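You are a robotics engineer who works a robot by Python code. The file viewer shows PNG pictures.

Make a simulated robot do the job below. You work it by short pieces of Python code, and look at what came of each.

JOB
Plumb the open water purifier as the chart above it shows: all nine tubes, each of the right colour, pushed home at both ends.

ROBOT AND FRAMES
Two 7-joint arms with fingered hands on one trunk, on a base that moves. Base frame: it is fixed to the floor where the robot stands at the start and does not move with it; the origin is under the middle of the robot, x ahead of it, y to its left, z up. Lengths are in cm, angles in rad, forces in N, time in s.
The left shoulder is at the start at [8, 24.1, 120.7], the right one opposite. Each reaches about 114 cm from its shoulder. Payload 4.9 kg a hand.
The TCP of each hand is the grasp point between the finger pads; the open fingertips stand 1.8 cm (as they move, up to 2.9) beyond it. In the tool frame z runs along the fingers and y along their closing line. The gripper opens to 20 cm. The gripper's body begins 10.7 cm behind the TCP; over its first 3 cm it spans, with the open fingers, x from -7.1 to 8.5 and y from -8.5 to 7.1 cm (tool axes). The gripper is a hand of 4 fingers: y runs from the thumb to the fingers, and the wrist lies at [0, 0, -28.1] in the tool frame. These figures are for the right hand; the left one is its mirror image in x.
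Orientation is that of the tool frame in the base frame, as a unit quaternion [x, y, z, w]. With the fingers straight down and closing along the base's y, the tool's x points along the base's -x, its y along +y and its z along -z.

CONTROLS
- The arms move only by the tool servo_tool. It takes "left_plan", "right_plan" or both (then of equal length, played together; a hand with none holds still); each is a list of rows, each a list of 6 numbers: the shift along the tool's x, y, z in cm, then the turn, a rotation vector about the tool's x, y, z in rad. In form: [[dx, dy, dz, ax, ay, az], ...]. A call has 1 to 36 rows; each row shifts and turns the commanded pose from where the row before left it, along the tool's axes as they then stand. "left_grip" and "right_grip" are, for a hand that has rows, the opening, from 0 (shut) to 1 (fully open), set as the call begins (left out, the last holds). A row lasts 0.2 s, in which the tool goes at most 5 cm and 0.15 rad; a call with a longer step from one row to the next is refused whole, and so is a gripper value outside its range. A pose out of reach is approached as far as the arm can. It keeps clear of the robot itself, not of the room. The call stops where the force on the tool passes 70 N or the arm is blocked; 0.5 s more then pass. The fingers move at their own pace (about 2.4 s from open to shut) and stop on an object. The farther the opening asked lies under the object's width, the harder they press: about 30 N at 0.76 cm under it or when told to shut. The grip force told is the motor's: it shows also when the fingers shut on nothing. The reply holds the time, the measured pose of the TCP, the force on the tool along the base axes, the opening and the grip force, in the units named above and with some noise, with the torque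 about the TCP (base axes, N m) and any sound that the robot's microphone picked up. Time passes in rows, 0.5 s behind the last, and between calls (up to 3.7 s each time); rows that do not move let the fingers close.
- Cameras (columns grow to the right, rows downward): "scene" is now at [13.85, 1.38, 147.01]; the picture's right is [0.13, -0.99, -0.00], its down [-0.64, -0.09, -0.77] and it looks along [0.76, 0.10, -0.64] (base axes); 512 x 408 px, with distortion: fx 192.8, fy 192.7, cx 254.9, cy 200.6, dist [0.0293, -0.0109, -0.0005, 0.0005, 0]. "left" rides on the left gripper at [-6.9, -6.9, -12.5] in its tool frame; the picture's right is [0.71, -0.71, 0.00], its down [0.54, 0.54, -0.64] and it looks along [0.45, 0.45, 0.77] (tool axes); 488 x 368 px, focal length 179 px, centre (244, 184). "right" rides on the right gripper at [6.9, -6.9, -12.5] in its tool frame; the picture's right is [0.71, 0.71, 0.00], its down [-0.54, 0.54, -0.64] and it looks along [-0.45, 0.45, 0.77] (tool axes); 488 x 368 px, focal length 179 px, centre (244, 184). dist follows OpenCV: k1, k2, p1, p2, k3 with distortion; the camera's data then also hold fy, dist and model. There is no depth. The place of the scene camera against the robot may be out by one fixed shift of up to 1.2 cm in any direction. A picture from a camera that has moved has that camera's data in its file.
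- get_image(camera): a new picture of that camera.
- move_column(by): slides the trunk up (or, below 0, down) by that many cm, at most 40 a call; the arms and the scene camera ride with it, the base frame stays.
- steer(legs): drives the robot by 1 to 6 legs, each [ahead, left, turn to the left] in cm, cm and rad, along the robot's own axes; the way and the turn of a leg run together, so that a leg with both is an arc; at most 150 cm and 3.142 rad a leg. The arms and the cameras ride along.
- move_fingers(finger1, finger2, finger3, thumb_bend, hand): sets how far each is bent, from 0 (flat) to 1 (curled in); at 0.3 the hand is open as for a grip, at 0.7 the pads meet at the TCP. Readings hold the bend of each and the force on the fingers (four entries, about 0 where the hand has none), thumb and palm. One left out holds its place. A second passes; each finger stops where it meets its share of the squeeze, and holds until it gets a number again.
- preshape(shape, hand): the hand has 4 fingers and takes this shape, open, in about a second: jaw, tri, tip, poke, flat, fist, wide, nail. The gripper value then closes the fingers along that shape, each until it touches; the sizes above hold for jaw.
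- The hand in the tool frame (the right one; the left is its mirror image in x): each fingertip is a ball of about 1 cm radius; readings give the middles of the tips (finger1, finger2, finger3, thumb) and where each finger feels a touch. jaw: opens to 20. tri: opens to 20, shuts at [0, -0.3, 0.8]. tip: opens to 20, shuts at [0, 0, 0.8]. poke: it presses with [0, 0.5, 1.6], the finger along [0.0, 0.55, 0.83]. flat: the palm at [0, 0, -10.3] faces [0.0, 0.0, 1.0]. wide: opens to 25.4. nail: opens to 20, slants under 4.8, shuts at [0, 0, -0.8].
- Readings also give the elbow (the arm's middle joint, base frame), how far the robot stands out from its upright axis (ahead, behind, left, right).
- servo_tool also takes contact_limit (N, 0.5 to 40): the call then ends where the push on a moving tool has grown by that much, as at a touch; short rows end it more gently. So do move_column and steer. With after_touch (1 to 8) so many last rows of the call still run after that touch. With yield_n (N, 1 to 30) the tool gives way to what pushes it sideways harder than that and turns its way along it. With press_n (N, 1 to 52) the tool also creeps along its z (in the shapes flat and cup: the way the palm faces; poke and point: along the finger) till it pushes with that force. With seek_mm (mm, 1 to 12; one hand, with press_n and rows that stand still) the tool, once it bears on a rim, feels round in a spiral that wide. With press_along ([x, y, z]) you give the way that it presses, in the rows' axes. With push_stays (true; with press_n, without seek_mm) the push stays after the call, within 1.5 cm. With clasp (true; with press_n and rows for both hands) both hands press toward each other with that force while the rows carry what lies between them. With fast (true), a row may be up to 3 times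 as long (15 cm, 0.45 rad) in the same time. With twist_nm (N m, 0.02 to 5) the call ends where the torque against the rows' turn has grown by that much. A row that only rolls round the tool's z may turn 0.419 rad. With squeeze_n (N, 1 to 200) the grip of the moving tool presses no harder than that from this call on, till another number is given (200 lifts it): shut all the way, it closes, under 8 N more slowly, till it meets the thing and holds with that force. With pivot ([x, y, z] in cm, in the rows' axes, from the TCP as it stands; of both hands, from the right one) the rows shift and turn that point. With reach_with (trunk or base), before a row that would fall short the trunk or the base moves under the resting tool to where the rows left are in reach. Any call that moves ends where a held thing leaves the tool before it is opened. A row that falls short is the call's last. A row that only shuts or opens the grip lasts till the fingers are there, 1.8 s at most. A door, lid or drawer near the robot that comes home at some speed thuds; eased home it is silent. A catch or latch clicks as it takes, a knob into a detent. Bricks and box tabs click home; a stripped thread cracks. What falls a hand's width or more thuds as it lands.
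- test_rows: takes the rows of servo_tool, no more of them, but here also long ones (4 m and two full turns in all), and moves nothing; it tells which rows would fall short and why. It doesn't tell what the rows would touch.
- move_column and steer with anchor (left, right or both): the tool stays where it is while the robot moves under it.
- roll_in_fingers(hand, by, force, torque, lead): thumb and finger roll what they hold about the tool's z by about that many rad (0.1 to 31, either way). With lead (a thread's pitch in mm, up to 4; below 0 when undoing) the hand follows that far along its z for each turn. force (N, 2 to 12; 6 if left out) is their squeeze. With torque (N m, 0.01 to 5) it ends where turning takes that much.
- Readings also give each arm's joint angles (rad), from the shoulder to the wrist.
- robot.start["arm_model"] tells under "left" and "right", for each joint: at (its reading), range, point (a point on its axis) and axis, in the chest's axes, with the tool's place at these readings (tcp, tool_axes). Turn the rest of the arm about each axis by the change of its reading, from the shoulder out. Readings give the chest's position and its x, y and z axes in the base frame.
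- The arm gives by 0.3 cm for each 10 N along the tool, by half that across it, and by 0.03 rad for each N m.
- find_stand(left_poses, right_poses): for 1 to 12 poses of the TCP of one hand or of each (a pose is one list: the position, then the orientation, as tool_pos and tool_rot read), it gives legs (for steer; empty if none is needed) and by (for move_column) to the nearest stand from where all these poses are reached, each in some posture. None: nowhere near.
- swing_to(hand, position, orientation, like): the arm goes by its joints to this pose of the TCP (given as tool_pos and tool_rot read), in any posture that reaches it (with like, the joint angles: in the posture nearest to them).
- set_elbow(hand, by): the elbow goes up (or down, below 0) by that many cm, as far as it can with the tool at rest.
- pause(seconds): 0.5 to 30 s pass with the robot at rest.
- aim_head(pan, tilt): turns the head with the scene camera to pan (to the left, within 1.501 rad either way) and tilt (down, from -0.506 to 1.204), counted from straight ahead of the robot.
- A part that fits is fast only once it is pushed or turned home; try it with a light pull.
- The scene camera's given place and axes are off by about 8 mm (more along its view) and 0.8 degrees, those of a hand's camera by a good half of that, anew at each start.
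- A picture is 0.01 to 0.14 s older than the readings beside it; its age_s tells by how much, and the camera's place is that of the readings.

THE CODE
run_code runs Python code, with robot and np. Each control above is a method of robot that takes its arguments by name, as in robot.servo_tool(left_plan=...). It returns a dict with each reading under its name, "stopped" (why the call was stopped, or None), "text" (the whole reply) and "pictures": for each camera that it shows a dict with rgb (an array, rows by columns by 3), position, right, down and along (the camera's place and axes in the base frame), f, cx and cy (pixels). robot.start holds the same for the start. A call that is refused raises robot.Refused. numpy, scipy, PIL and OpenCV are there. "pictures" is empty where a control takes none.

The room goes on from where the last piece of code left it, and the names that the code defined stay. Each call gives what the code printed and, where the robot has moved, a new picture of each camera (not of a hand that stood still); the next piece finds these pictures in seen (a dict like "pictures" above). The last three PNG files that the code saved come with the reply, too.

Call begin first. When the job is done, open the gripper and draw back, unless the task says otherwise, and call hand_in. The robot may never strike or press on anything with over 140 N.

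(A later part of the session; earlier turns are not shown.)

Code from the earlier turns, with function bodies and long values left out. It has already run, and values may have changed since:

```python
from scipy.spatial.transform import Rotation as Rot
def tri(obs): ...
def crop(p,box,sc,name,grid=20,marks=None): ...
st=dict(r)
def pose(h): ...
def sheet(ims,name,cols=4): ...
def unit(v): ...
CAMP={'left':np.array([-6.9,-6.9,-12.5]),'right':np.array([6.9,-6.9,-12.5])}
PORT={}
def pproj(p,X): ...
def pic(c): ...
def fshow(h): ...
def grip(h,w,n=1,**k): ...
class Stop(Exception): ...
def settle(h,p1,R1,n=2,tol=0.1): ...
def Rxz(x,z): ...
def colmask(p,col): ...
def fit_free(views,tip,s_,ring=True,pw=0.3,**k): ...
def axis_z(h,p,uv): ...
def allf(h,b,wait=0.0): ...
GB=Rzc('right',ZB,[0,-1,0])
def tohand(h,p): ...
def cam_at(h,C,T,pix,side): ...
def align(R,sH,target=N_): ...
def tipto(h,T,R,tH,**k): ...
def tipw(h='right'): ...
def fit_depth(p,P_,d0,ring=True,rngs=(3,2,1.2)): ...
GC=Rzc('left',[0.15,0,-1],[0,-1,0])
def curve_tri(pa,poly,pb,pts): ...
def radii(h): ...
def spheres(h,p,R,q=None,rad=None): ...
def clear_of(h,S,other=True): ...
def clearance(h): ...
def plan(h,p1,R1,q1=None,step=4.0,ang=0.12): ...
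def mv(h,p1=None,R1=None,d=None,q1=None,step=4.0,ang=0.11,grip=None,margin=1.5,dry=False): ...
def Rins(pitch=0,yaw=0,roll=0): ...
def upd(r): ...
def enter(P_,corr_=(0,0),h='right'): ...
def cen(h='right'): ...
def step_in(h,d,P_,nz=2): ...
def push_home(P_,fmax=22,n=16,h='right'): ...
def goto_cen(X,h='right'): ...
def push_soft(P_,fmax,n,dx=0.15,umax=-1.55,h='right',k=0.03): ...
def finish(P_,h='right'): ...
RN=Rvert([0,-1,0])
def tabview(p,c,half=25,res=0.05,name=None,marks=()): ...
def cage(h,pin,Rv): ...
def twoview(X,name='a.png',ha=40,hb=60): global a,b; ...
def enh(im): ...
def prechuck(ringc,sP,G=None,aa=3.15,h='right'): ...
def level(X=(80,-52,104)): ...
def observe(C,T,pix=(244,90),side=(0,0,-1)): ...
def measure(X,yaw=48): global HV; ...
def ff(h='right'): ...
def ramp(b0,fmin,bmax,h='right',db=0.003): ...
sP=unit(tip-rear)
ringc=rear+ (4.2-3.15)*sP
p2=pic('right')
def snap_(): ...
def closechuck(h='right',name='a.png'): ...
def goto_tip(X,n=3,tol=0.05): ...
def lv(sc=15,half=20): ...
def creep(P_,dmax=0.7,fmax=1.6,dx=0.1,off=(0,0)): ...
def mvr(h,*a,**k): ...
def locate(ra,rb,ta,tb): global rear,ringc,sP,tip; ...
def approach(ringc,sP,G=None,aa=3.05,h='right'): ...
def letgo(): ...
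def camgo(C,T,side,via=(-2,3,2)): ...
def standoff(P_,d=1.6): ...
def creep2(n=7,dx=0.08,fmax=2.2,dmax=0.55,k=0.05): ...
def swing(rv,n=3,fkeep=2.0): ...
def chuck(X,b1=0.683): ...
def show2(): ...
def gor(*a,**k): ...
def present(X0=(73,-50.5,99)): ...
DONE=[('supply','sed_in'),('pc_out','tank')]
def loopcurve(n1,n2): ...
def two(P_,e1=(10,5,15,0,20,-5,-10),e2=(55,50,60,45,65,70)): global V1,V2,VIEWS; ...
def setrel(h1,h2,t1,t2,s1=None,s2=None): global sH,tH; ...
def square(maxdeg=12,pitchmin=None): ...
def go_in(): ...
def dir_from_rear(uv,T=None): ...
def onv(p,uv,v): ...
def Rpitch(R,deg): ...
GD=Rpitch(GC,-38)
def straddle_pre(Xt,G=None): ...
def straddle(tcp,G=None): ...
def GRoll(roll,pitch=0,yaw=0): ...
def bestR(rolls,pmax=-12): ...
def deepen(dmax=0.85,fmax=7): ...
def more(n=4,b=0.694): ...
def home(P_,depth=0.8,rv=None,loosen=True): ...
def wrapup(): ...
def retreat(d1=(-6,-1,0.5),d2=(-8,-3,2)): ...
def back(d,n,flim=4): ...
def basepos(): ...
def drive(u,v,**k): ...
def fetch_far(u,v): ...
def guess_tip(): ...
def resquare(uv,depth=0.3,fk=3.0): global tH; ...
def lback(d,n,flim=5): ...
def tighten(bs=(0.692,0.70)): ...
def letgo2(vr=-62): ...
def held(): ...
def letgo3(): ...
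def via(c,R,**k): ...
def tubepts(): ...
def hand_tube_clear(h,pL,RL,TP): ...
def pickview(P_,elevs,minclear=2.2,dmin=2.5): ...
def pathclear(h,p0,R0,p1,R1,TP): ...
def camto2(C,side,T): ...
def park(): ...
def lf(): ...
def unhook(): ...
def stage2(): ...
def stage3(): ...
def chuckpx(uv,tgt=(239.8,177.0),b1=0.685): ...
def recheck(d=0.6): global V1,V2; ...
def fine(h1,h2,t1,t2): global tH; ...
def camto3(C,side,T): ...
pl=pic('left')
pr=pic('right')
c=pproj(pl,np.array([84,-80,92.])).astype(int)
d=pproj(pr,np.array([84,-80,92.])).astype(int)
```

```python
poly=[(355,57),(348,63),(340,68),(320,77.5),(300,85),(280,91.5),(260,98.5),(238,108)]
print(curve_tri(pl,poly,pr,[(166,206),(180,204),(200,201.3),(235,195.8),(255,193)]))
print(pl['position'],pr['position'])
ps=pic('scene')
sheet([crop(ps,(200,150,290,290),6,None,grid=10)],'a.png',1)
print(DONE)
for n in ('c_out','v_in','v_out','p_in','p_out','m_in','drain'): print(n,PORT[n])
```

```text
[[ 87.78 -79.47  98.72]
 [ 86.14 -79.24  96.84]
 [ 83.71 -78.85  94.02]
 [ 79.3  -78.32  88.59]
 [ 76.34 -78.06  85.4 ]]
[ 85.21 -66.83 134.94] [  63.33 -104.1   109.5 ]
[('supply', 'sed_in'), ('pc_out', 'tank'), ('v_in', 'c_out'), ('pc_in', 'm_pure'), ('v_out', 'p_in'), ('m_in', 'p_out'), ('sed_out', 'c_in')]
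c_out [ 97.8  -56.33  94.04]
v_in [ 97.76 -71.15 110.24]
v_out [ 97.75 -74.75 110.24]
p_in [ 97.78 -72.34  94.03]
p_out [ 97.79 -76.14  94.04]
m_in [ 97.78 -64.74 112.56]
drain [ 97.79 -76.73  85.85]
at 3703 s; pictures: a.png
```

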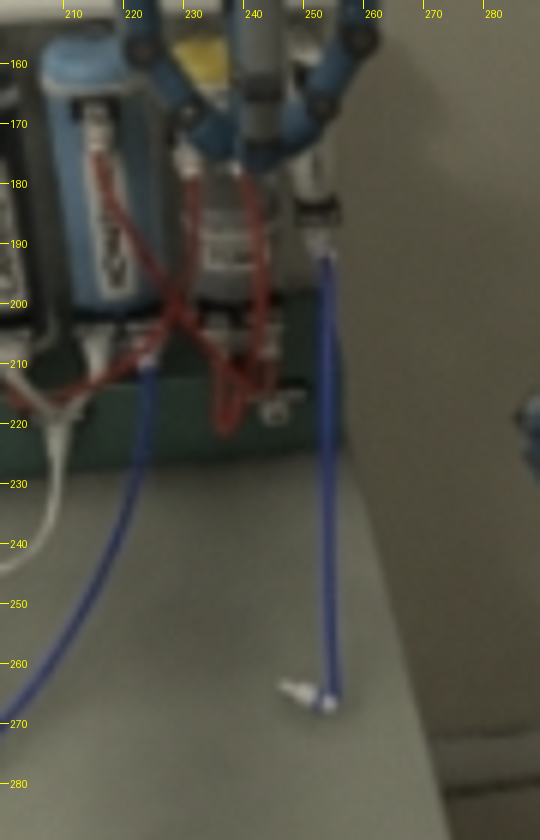

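```python
mvr('right',[66,-100,96],GB)
Xt=np.array([87.6,-79.45,98.5])
tt=unit([-0.69,0.08,-0.72])
for sg in (1,-1):
    G=Rot.from_rotvec(tt*np.radians(22*sg)).as_matrix()@GD
    if G[1,2]>0: GE=G
print(GE)
tcp=Xt+GE[:,2]*1.6
mvr('left',tcp-GE[:,2]*15,GE,step=3); grip('left',4.0,4,squeeze_n=30); upd(robot.pause(seconds=0.8))
p2=pic('left'); print(p2['position'])
sheet([crop(pl,(200,0,400,160),4,None,grid=20),crop(p2,(150,40,350,200),4,None,grid=20,marks=pproj(p2,Xt))],'a.png',2)
```

```text
[[-0.66  0.28  0.69]
 [ 0.66  0.65  0.37]
 [-0.35  0.71 -0.62]]
Traceback (most recent call last):
  File "code357", line 9, in <module>
    mvr('left',tcp-GE[:,2]*15,GE,step=3); grip('left',4.0,4,squeeze_n=30); upd(robot.pause(seconds=0.8))
    ~~~^^^^^^^^^^^^^^^^^^^^^^^^^^^^^^^^^
  File "code135", line 4, in mvr
    try: return mv(h,*a,**k)
                ~~^^^^^^^^^^
  File "code86", line 54, in mv
    if bad or short: raise Stop(f'{h} plan refused: {bad} {short} q={q}')
                     ^^^^^^^^^^^^^^^^^^^^^^^^^^^^^^^^^^^^^^^^^^^^^^^^^^^^
Stop: left plan refused: {'hand': np.float64(0.3)} None q=[-0.02  1.95 -1.92  1.64 -1.91  1.78 -0.46]
at 3704 s; pictures: scene, right
```

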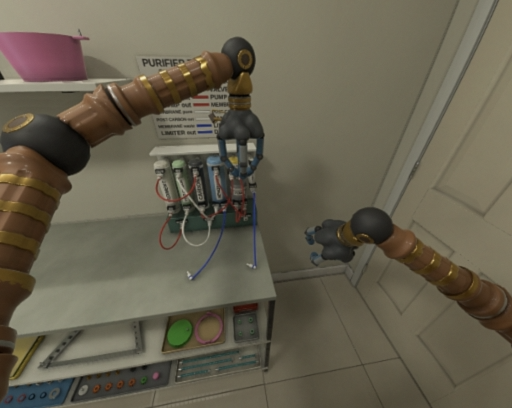

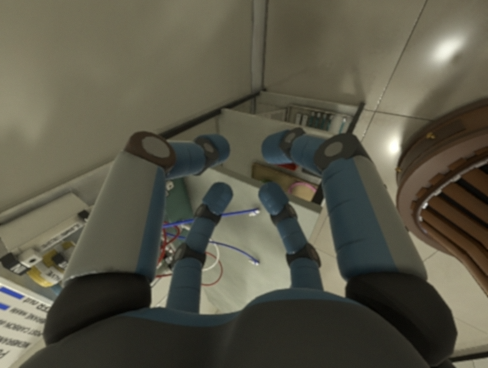

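```python
mvr('right',[66,-110,93],GB)
try:
    mvr('left',tcp-GE[:,2]*15,GE,step=3); grip('left',4.0,4,squeeze_n=30); upd(robot.pause(seconds=0.8))
    p2=pic('left'); print(p2['position'])
    sheet([crop(pl,(200,0,400,160),4,None,grid=20),crop(p2,(150,40,350,200),4,None,grid=20,marks=pproj(p2,Xt))],'a.png',2)
except Stop as e: print(e)
```

```text
[ 72.11 -98.75 112.21]
at 3714 s; pictures: scene, right, left, a.png
```

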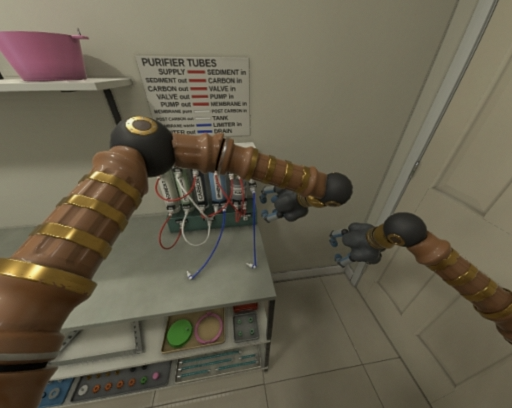

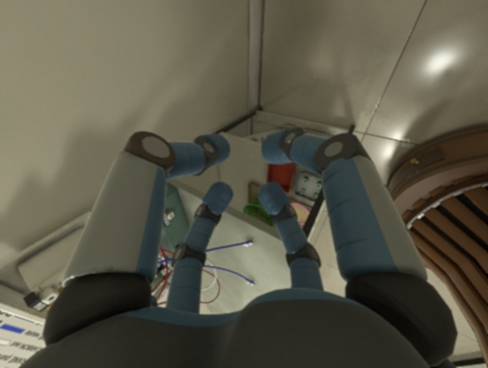

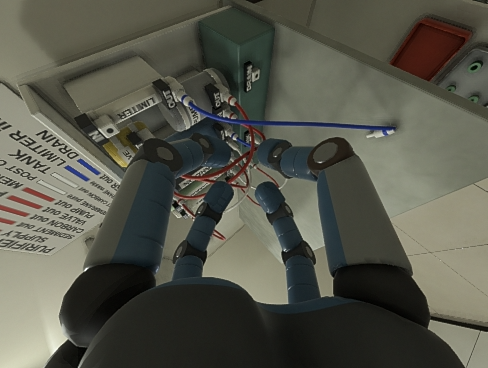

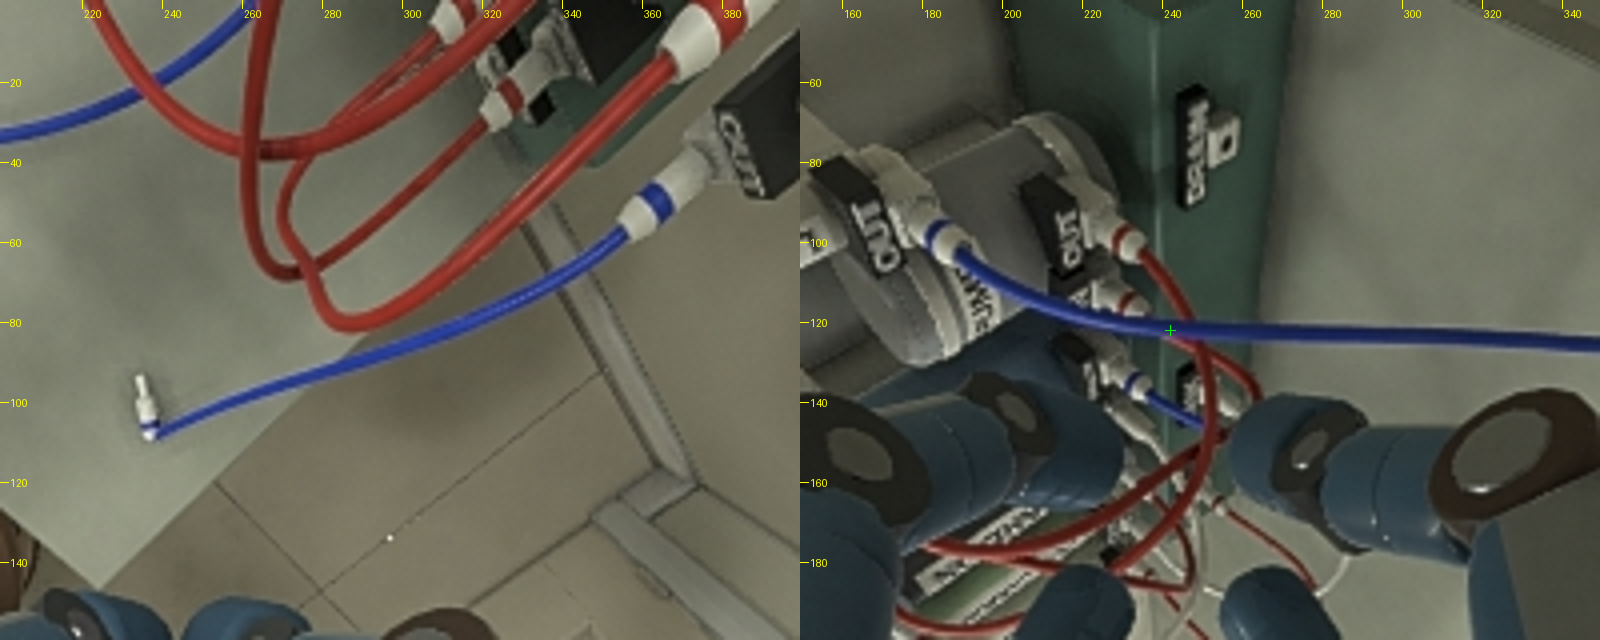

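```python
cD=curve_tri(pl,[(320,29),(300,47),(285,60),(271,68),(263,60),(261,40),(263,15),(267,0)],p2,[(236,103),(245,115),(251,130),(252,145),(249,160),(240,171),(228,181)]); print(cD)
cC=curve_tri(pl,[(308,8),(290,22),(275,37),(270,52),(275,65),(280,76),(287,80),(300,74),(330,48),(365,16)],p2,[(250,127),(262,135),(263,141),(255,148),(240,158),(220,171),(200,177),(182,176)]); print(cC)
cG=curve_tri(pl,poly,p2,[(190,103),(205,113),(225,119.5),(245,122),(270,123),(300,124),(330,125),(349,126)]); print(cG)
def dens(c,n=12): c=np.array(c); return np.concatenate([np.linspace(c[i],c[i+1],n) for i in range(len(c)-1)])
RP=np.concatenate([dens(cD),dens(cC)])
def fing_clear(h,p,R,TP,rad=None):
    out=[]
    for t in st[h+'_fingertips']:
        t=np.array(t); e=unit([t[0],t[1],0]); r_=np.hypot(t[0],t[1])
        k=e*max(6.3,0.55*r_+4.5)+[0,0,-4.6]; pts=np.concatenate([np.linspace(t,k,8),np.linspace(k,e*5+[0,0,-12],6)])@R.T+p
        out.append(np.linalg.norm(pts[:,None]-TP[None],axis=2).min()-1.1-0.32)
    return np.array(out)
print(radii('left'))
for s in (0,1,2,4,6): print(s,fing_clear('left',tcp-GE[:,2]*s,GE,RP))
```

```text
[[ 94.88 -76.01  93.61]
 [ 91.66 -75.62  94.22]
 [ 88.63 -75.04  95.52]
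 [ 86.52 -74.22  97.23]
 [ 85.13 -73.04  99.2 ]
 [ 85.93 -70.02 100.65]
 [ 86.06 -69.47 103.54]]
[[ 91.72 -71.67  92.74]
 [ 88.58 -71.57  92.37]
 [ 87.02 -72.15  93.73]
 [ 86.18 -73.32  96.76]
 [ 87.6  -71.04  99.14]
 [ 85.75 -74.76 104.89]
 [ 89.88 -70.09 107.01]
 [ 89.12 -74.55 109.79]]
[[ 94.89 -80.57 102.49]
 [ 92.05 -80.25 101.92]
 [ 89.41 -79.77 100.28]
 [ 87.34 -79.44  98.19]
 [ 84.92 -79.08  95.26]
 [ 81.94 -78.69  91.65]
 [ 78.78 -78.3   87.96]
 [ 76.73 -78.12  85.71]]
[2.96 2.86 2.99 3.03]
0 [4.7  0.83 0.55 4.04]
1 [5.29 0.84 1.15 4.53]
2 [5.89 1.11 1.76 5.06]
4 [7.05 1.85 3.14 6.29]
6 [7.27 2.75 4.66 7.54]
at 3714 s; pictures: none, as the robot has not moved
```

```python
Xt=np.array([87.8,-79.5,98.65]); tcp=Xt+GE[:,2]*1.4
mvr('left',tcp-GE[:,2]*5.5,GE,step=2); upd(robot.pause(seconds=0.5)); p=pic('left')
crop(p,(150,70,340,240),4,'a.png',grid=20,marks=pproj(p,Xt))
```

```text
at 3715 s; pictures: scene, left, a.png
```

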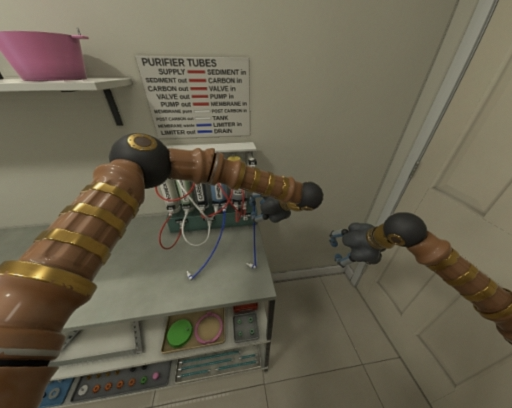

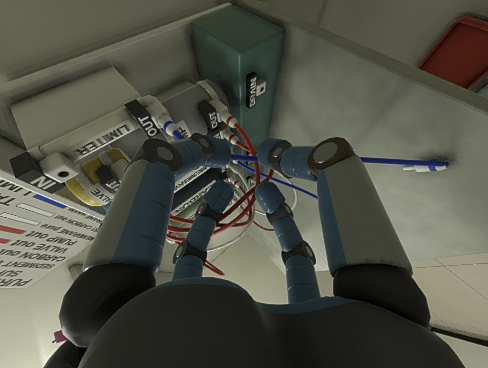

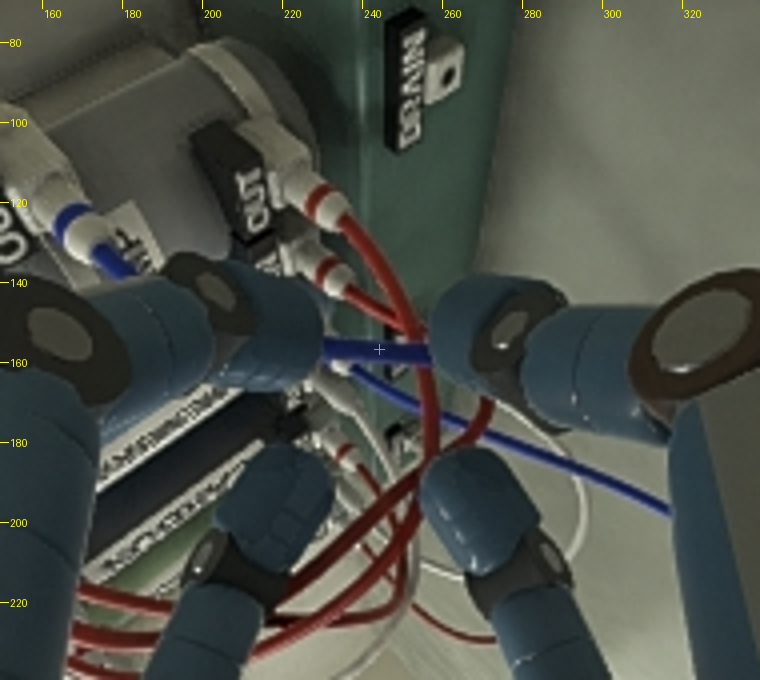

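```python
i1=straddle(tcp,GE); lf()
Rm=Rot.from_rotvec(Rot.from_matrix(Rpitch(GC,-25)@GE.T).as_rotvec()*0.5).as_matrix()@GE
mvr('left',[87.3,-82.0,101],Rm,step=1); F=lf()
i2=crop(pic('left'),(150,90,340,260),3,None,grid=20)
sheet([i1,i2],'a.png',2)
```

```text
[0.68, 0.68, 0.68, 0.69] [[-1.32, -0.05, 0.9], [0.06, 1.34, 0.87], [1.28, 0.01, 0.83], [0.0, -1.31, 0.93]] [0.0, 0.0, 0.0, 0.0, 0.0, 0.0] 0.34 {}
left [ 88.81 -79.    97.82] [ 0.01 -0.1  -0.15]
left [ 87.34 -81.91 101.09] [0.75 0.76 0.03]
at 3724 s; pictures: scene, left, a.png
```

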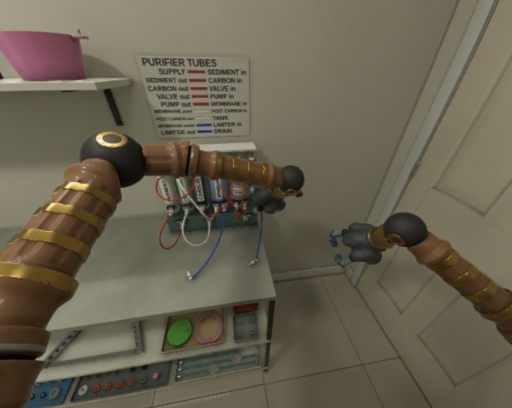

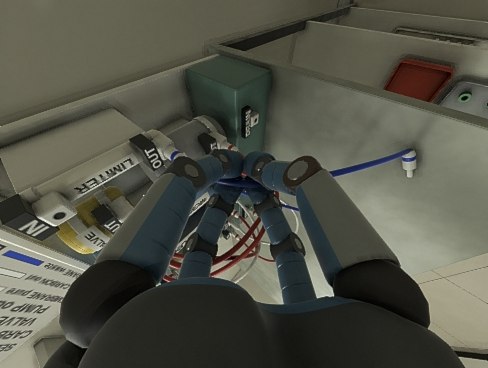

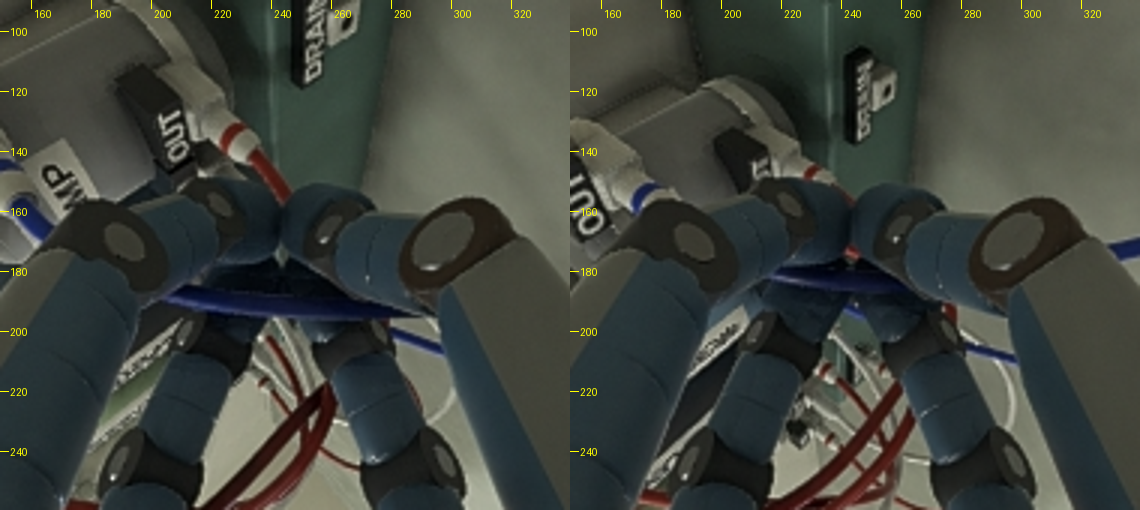

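```python
mvr('left',[86,-82.5,104.5],Rpitch(GC,-25),step=1); F=lf()
if np.linalg.norm(F)<2:
    mvr('left',[84,-82.5,107.5],GC,step=1); F=lf()
```

```text
left [ 86.15 -82.49 104.57] [ 2.34  0.83 -1.3 ]
at 3725 s; pictures: scene, left
```

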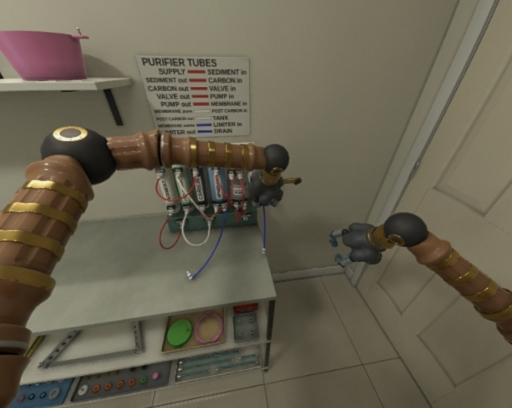

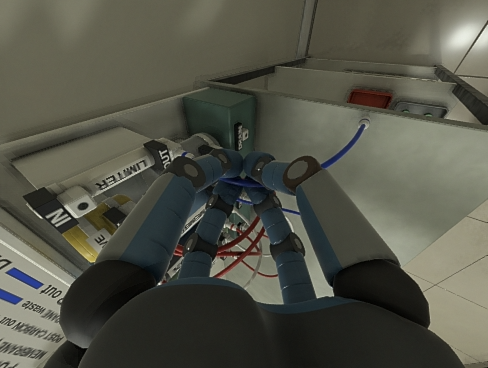

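```python
mvr('left',[86.8,-82.3,104.8],Rpitch(GC,-20),step=1); F=lf()
mvr('left',[86.0,-82.3,106.3],Rpitch(GC,-8),step=0.7); F=lf()
if np.linalg.norm(F)<2.5:
    mvr('left',[85.3,-82.3,107.5],GC,step=0.7); F=lf()
```

```text
left [ 86.82 -82.43 104.85] [-0.64  0.16  0.25]
left [ 85.92 -82.15 106.27] [ 2.06  0.54 -1.43]
at 3729 s; pictures: scene, left
```

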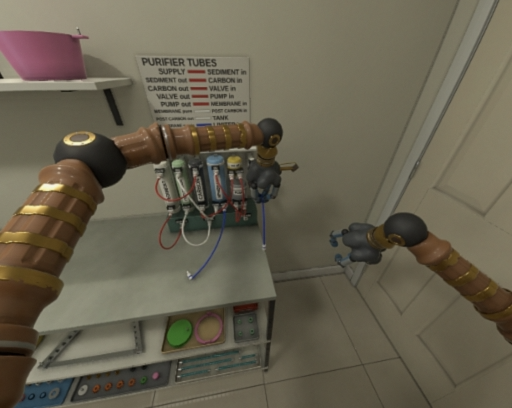

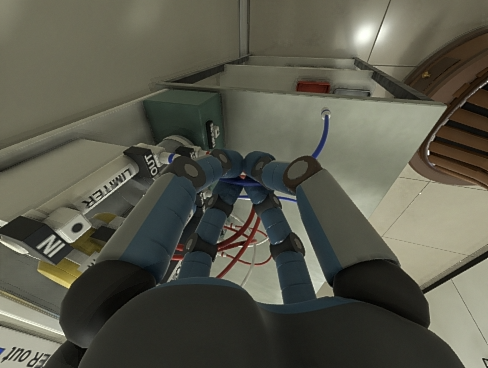

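```python
mvr('left',[86.5,-82.3,106.6],Rpitch(GC,-3),step=0.7); F=lf()
upd(robot.pause(seconds=1.5))
a=pic('left'); ps=pic('scene')
sheet([crop(a,(290,70,370,150),8,None,grid=10),crop(ps,(230,200,300,270),9,None,grid=10)],'a.png',2)
```

```text
left [ 86.51 -82.37 106.64] [-0.41 -0.24  0.1 ]
at 3732 s; pictures: scene, left, a.png
```

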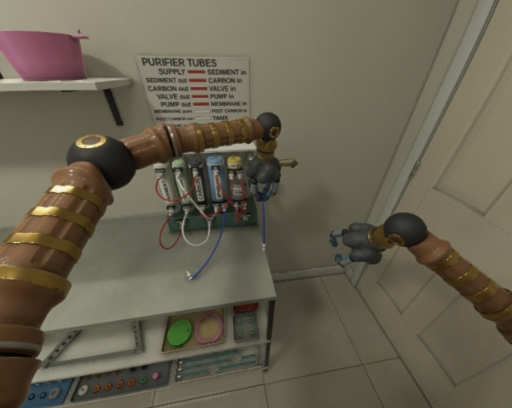

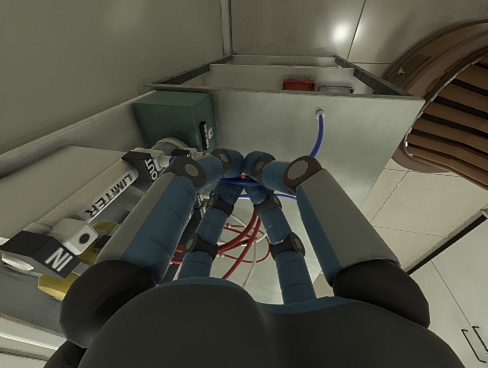

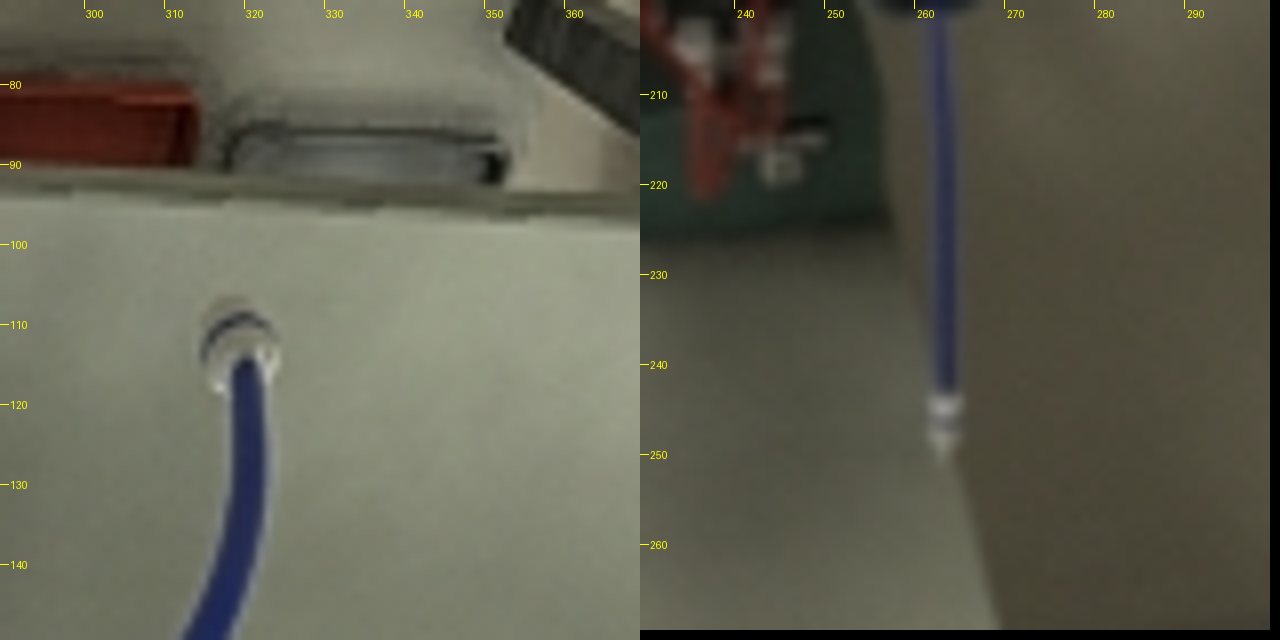

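```python
X,e=tri([(a,320.3,114.5),(ps,263.5,243.5)]); print(X,e)
mvr('right',[66,-92,X[2]+3],GB,grip=12)
mvr('right',[X[0]-9.5,X[1]-2,X[2]+1.5],GB,step=2); upd(robot.pause(seconds=1.0))
twoview(X+[0,0,-1.5],ha=25,hb=35)
```

```text
[ 77.36 -81.6   86.17] [array([-1.2,  1.8]), array([0.7, 0.3])]
at 3737 s; pictures: scene, right, a.png
```

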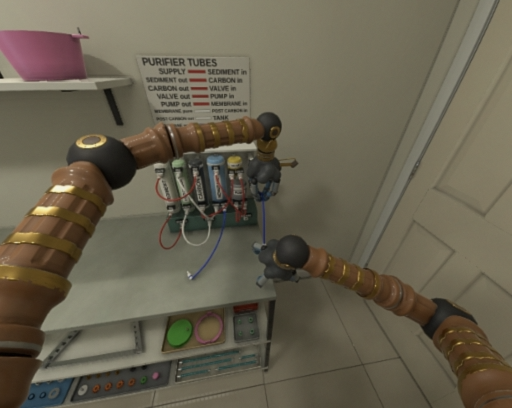

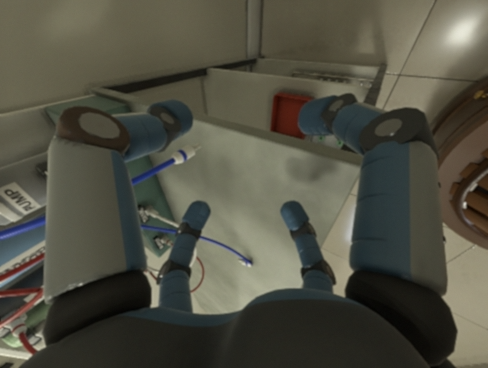

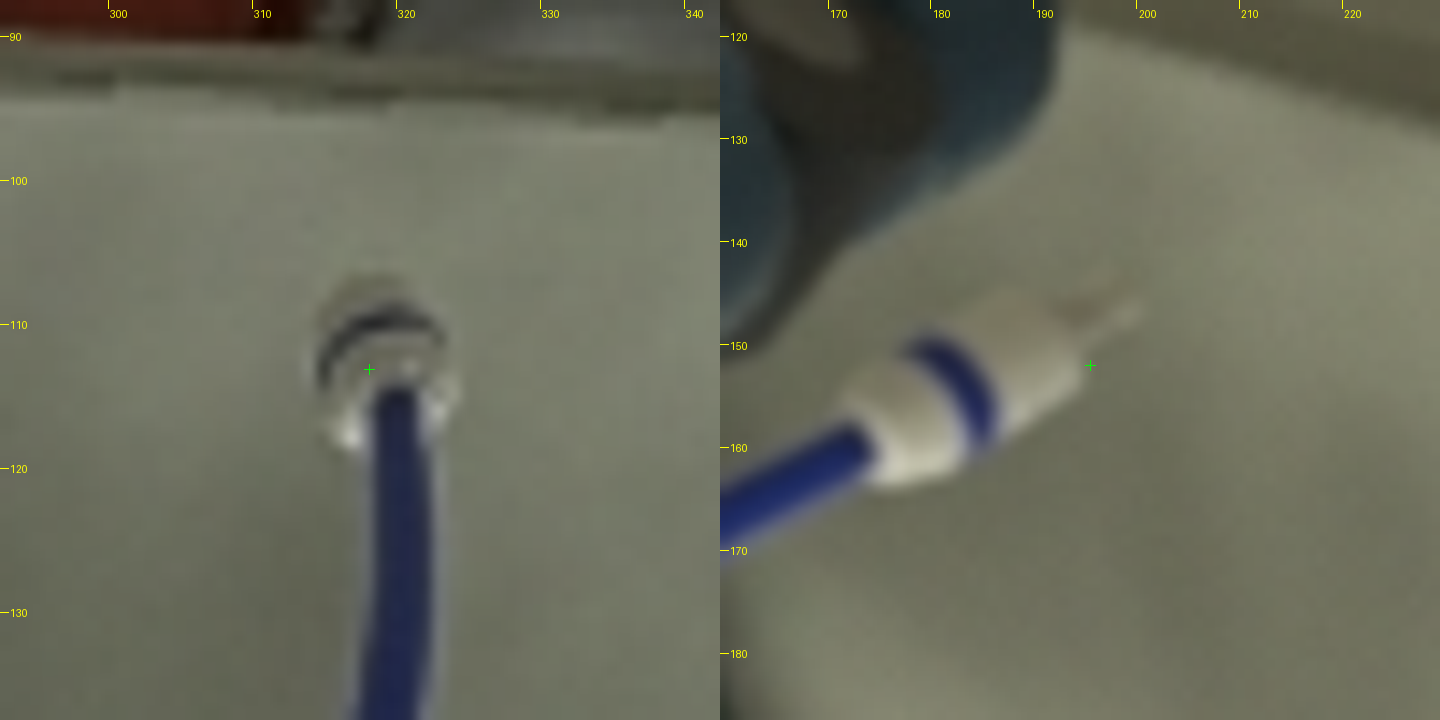

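```python
locate((320,115.3),(172.8,159.8),(318.0,108.4),(198.7,144.8))
```

```text
[ 77.57 -82.26  87.94] [array([0.1, 0.6]), array([-0.2, -0.8])] [ 77.46 -82.2   83.84] [array([-0. , -0.2]), array([0. , 0.3])] 4.104522814502436
[-0.03  0.02 -1.  ] [ 77.55 -82.24  86.89]
at 3737 s; pictures: b.png
```

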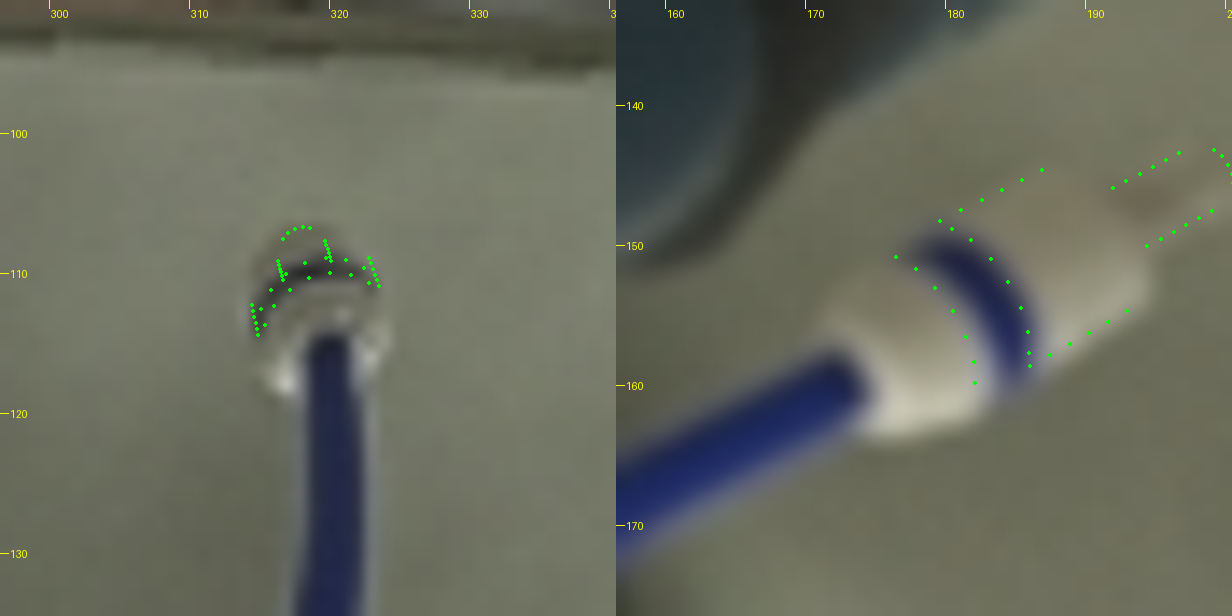

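```python
approach(ringc,sP,aa=3.42)
```

```text
[ 77.62 -82.34  87.12]
at 3742 s; pictures: scene, right, a.png
```

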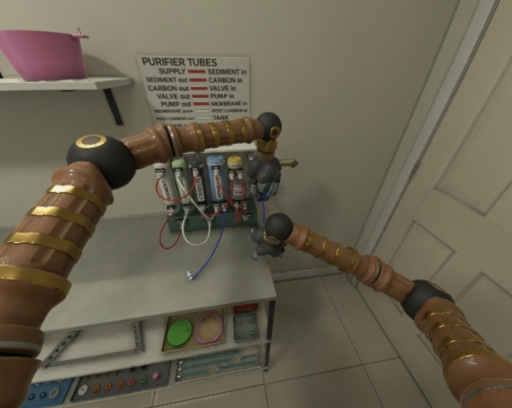

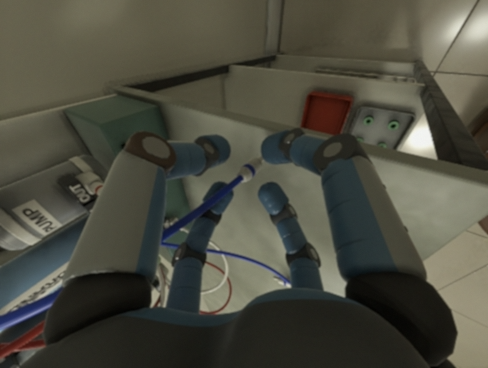

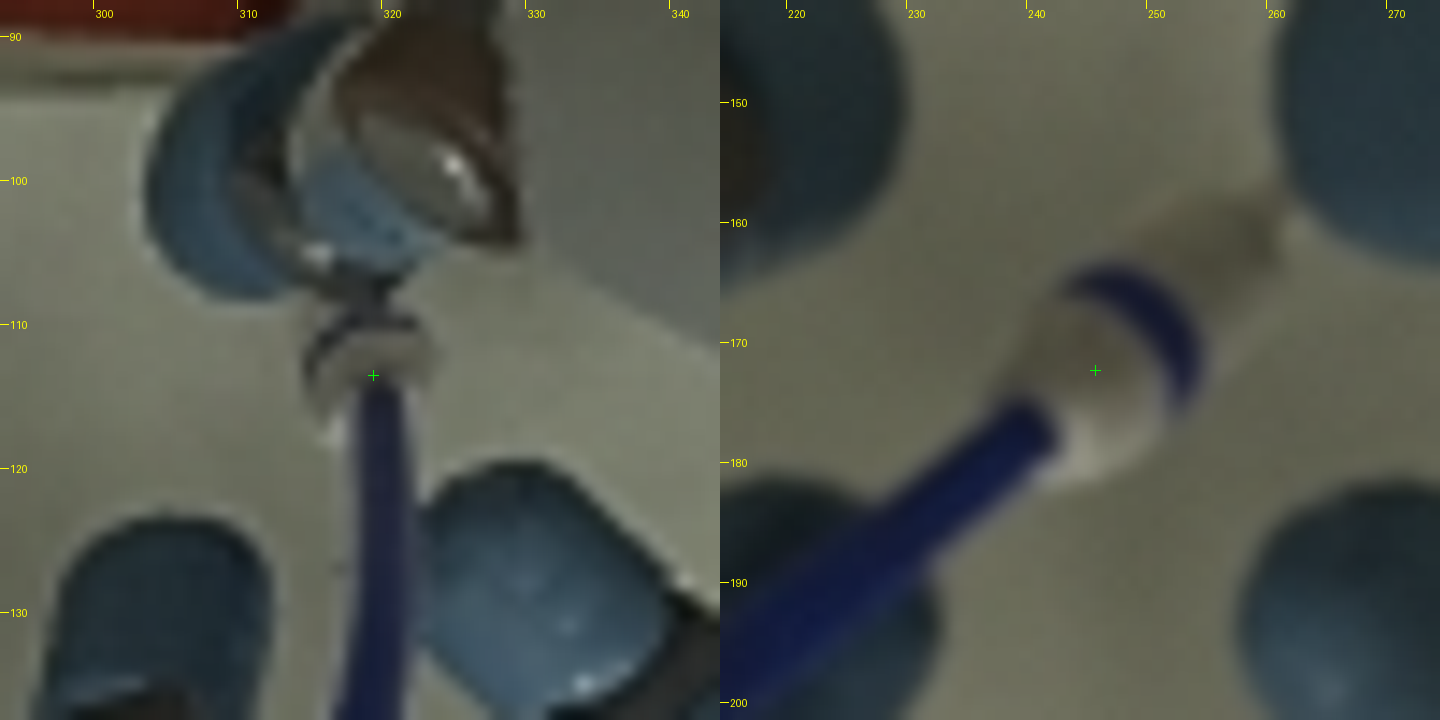

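```python
chuckpx((240.0,177.3))
```

```text
shift [-0.03  0.02  0.01]
[3.4 2.4 3.6 3. ] [1.41 1.46 1.39 1.48] [[0.71, -0.09, 1.11], [0.1, 0.64, 1.1], [-0.67, -0.08, 0.87], [0.05, -0.66, 0.81]]
[3.3 2.6 3.5 2.9] [1.41 1.46 1.39 1.48] [[0.67, -0.12, 1.09], [0.17, 0.6, 1.13], [-0.66, -0.13, 0.88], [0.0, -0.69, 0.9]]
at 3749 s; pictures: scene, right, a.png
```

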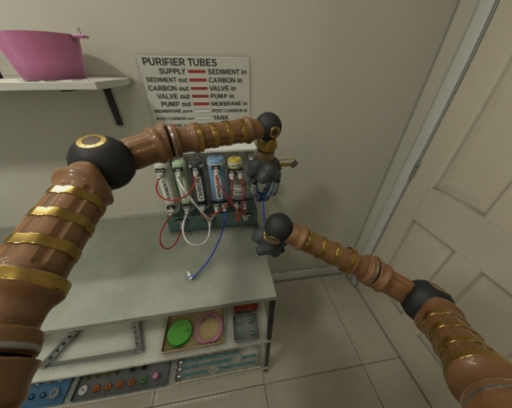

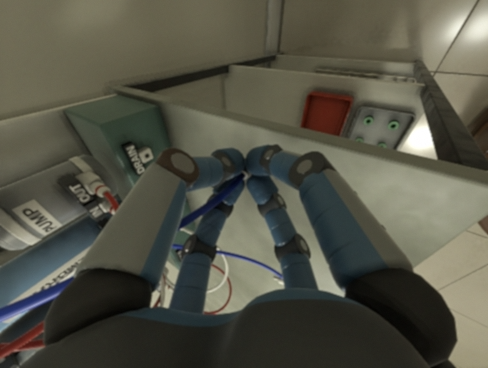

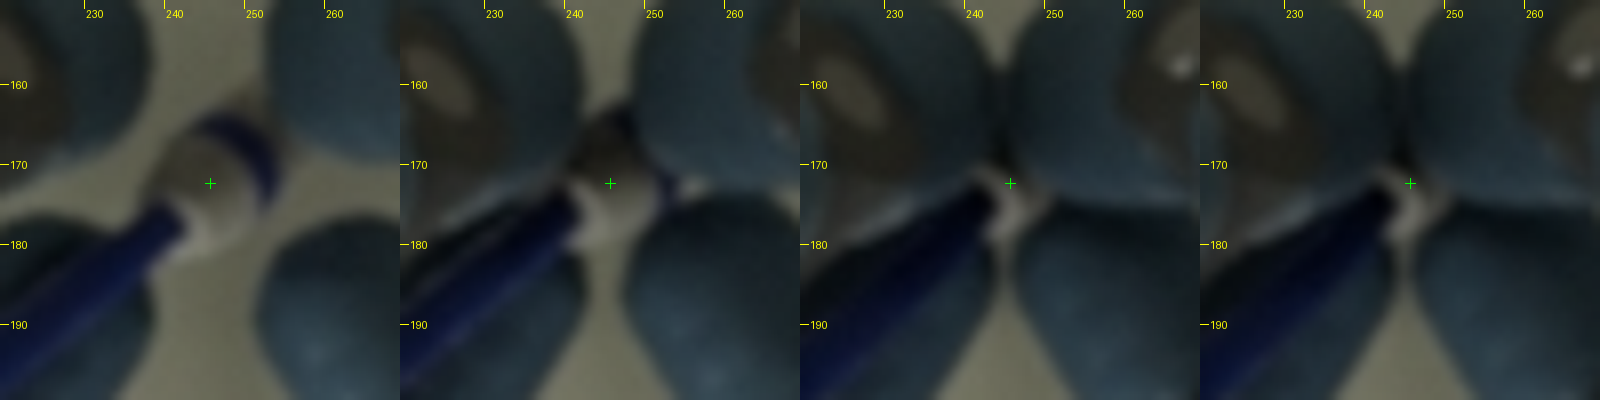

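```python
held(); mvr('left',d=[0.2,0,-0.7],step=0.7); grip('left',5.2,4); mvr('left',d=[-1,0,9],step=1.5); fshow('right')
mvr('left',[78,-62,122],RN,step=2); grip('left',1.0,4); fshow('right')
P_=np.array(PORT['drain']); tH=np.array([1.15,0.9,4.3]); sH=unit(tH-[0,0,.85])
for r in (10,0,-8,-15,-25):
    for pm in (9,):
        R=GRoll(r); s=R@sH; pitch=max(np.degrees(np.arctan2(s[2],s[0])),pm); R=GRoll(r,pitch); s=R@sH; R=GRoll(r,pitch,-np.degrees(np.arctan2(s[1],s[0])))
        p=P_+[1.35,0,0]-R@tH; S=spheres('right',p,R); print(r,round(pitch,1),R[:,2],R@sH,{k:round(float(v),1) for k,v in clear_of('right',S,False).items() if v<5},'cam',p+R@CAMP['right'],round(np.linalg.norm(RP-(p+R@CAMP['right']),axis=1).min(),1),fing_clear('right',p,R,RP))
```

```text
[0.68, 0.68, 0.68, 0.67] [[1.4, -0.18, 0.77], [0.06, 1.46, 0.99], [-1.39, -0.11, 0.81], [0.01, -1.48, 0.71]] [3.2, 2.3, 3.6, 0.0, 2.9, 0.0] 0.56 {'right_touch': [[0.72, -0.06, 1.15], [0.06, 0.64, 1.15], [-0.63, -0.14, 0.95], [0.04, -0.75, 0.77]]}
[0.68, 0.68, 0.68, 0.67] [[1.4, -0.18, 0.77], [0.06, 1.46, 0.99], [-1.39, -0.11, 0.81], [0.01, -1.48, 0.71]] [3.1, 2.5, 3.6, 0.0, 2.8, 0.0] 0.55 {'right_touch': [[0.68, 0.04, 1.13], [0.16, 0.62, 1.05], [-0.65, -0.12, 0.86], [-0.02, -0.74, 0.77]]}
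10 9 [ 0.91  0.39 -0.16] [ 0.99 -0.   -0.16] {'table': 1.2, 'pur': 0.6} cam [ 85.38 -82.89  98.05] 8.7 [4.49 7.08 6.43 0.95]
0 9 [ 0.91  0.38 -0.16] [ 1.   0.  -0.1] {'table': 1.7, 'pur': 0.7} cam [ 84.67 -81.26  97.94] 7.3 [4.09 7.2  6.87 1.62]
-8 9 [ 0.91  0.37 -0.16] [ 1.   -0.   -0.04] {'table': 1.0, 'pur': 0.6} cam [ 84.07 -79.87  97.65] 6.2 [3.71 7.27 7.2  1.49]
-15 9 [ 0.92  0.36 -0.16] [ 1. -0. -0.] {'table': 0.4, 'pur': 0.6} cam [ 83.56 -78.61  97.25] 5.3 [3.35 7.31 7.47 1.72]
-25 12.6 [ 0.92  0.32 -0.22] [ 1. -0. -0.] {'table': 0.3, 'pur': 0.6} cam [ 83.56 -76.5   97.4 ] 3.7 [2.26 7.11 7.58 1.99]
at 3763 s; pictures: scene, left
```

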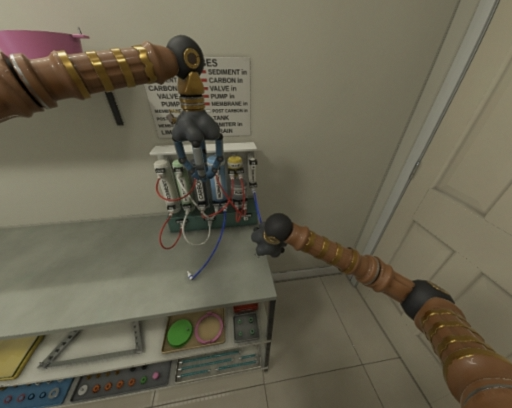

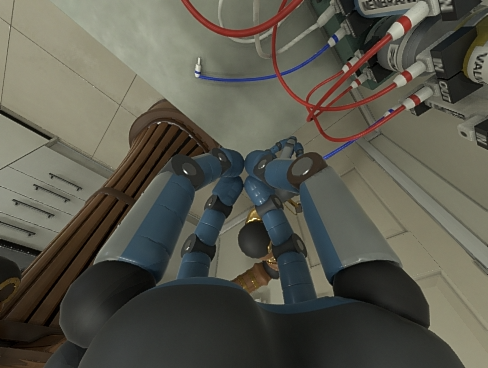

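```python
r=-6; R=GRoll(r,9); s=R@sH; GA_=GRoll(r,9,-np.degrees(np.arctan2(s[1],s[0])))
ims=[via([79,-83,90],GRoll(70,40,5))]
ims.append(via([81,-82,89.5],GRoll(35,25,12)))
ims.append(via([85,-80,88],GRoll(5,13,19)))
sheet(ims,'a.png',3)
```

```text
[ 79.14 -82.97  90.01] [-0.12 -0.51 -0.65] [3.2 2.3 3.7 2.9] [1.41 1.46 1.39 1.48]
[ 81.01 -82.01  89.52] [-0.08  0.28  0.1 ] [3.1 2.3 3.6 2.9] [1.41 1.46 1.39 1.48]
[ 84.86 -80.17  87.81] [ 0.38 -0.15  0.07] [3.1 2.3 3.7 2.9] [1.41 1.46 1.39 1.48]
at 3770 s; pictures: scene, right, a.png
```

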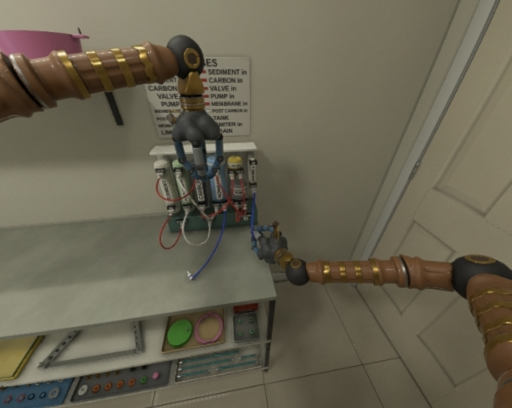

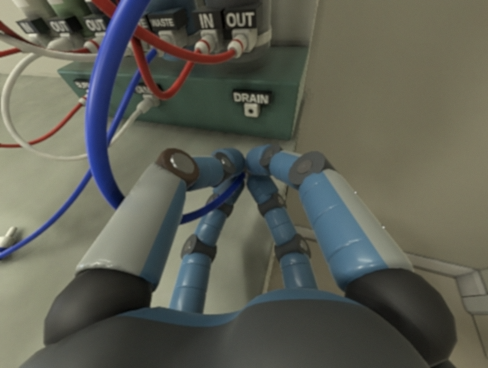

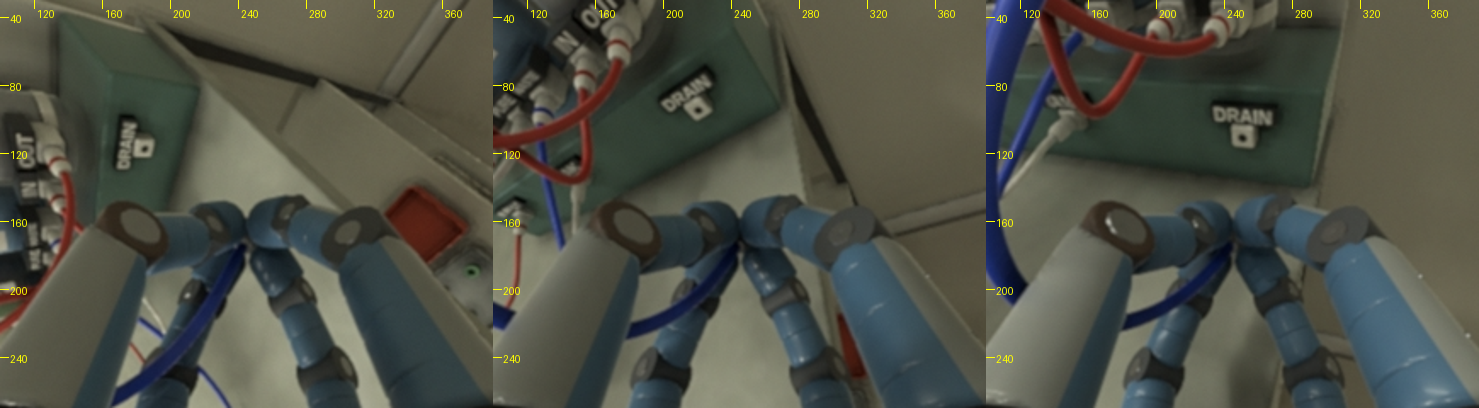

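```python
via(P_+[-2,0,0]-GA_@(tH-[0,0,.85]),GA_,margin=0.3)
Fc=dens([(95,-66.6,94),(88,-66,92),(83,-64.5,87),(77,-60,82),(72,-53,80.5)],5)
Gc=dens([(95,-80.5,102.6),(90,-79,101),(85,-76,96),(83,-74,90),(87,-75,86.5),(92,-76.7,85.9)],5)
EXTRA=[Fc,Gc]
for el in ([15,10,20,25],[50,45,55,40,60],[105,110,115,120],[135,145,155,165]):
    try: print(el); pickview(P_,el)
    except Stop as e: print(e)
```

```text
[ 92.01 -76.63  86.17] [-0.21 -0.01 -0.45] [3.1 2.3 3.6 2.8] [1.41 1.46 1.39 1.48]
[15, 10, 20, 25]
view (15, 33, 38, 1.5, np.float64(2.4)) [ 80.01 -61.53  94.3 ]
[50, 45, 55, 40, 60]
view (50, 24, 42, 1.5, np.float64(1.6)) [ 81.1  -65.   106.08]
[105, 110, 115, 120]
view (110, 24, 26, 0, np.float64(2.9)) [ 92.56 -86.76  93.36]
[135, 145, 155, 165]
no view
at 3773 s; pictures: scene, right
```

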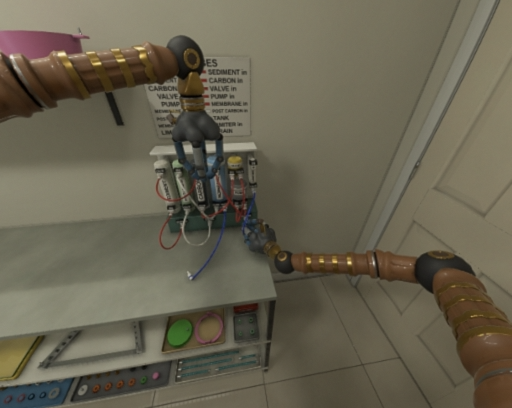

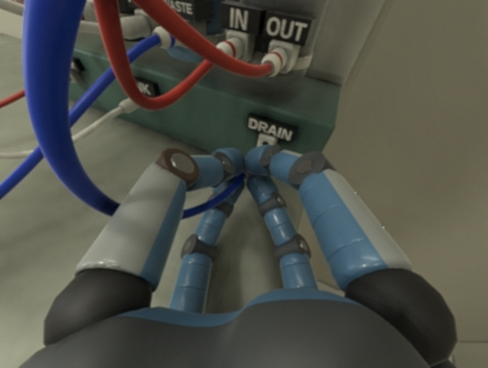

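```python
c1=pickview(P_,[15,10,20,25,30]); c2=pickview(P_,[110,105,115,120],minclear=3.0,dmin=3.2)
V1=camto3(*c1,P_+[-1,0,0]); lv(sc=12)
sheet([lv(sc=12)],'a.png',1)
```

```text
view (15, 33, 38, 1.5, np.float64(2.4)) [ 80.01 -61.53  94.3 ]
view (110, 24, 29, 0, np.float64(2.9)) [ 91.39 -87.71  95.96]
via [ 77.08 -61.77 112.03]
at 3777 s; pictures: scene, left, a.png
```

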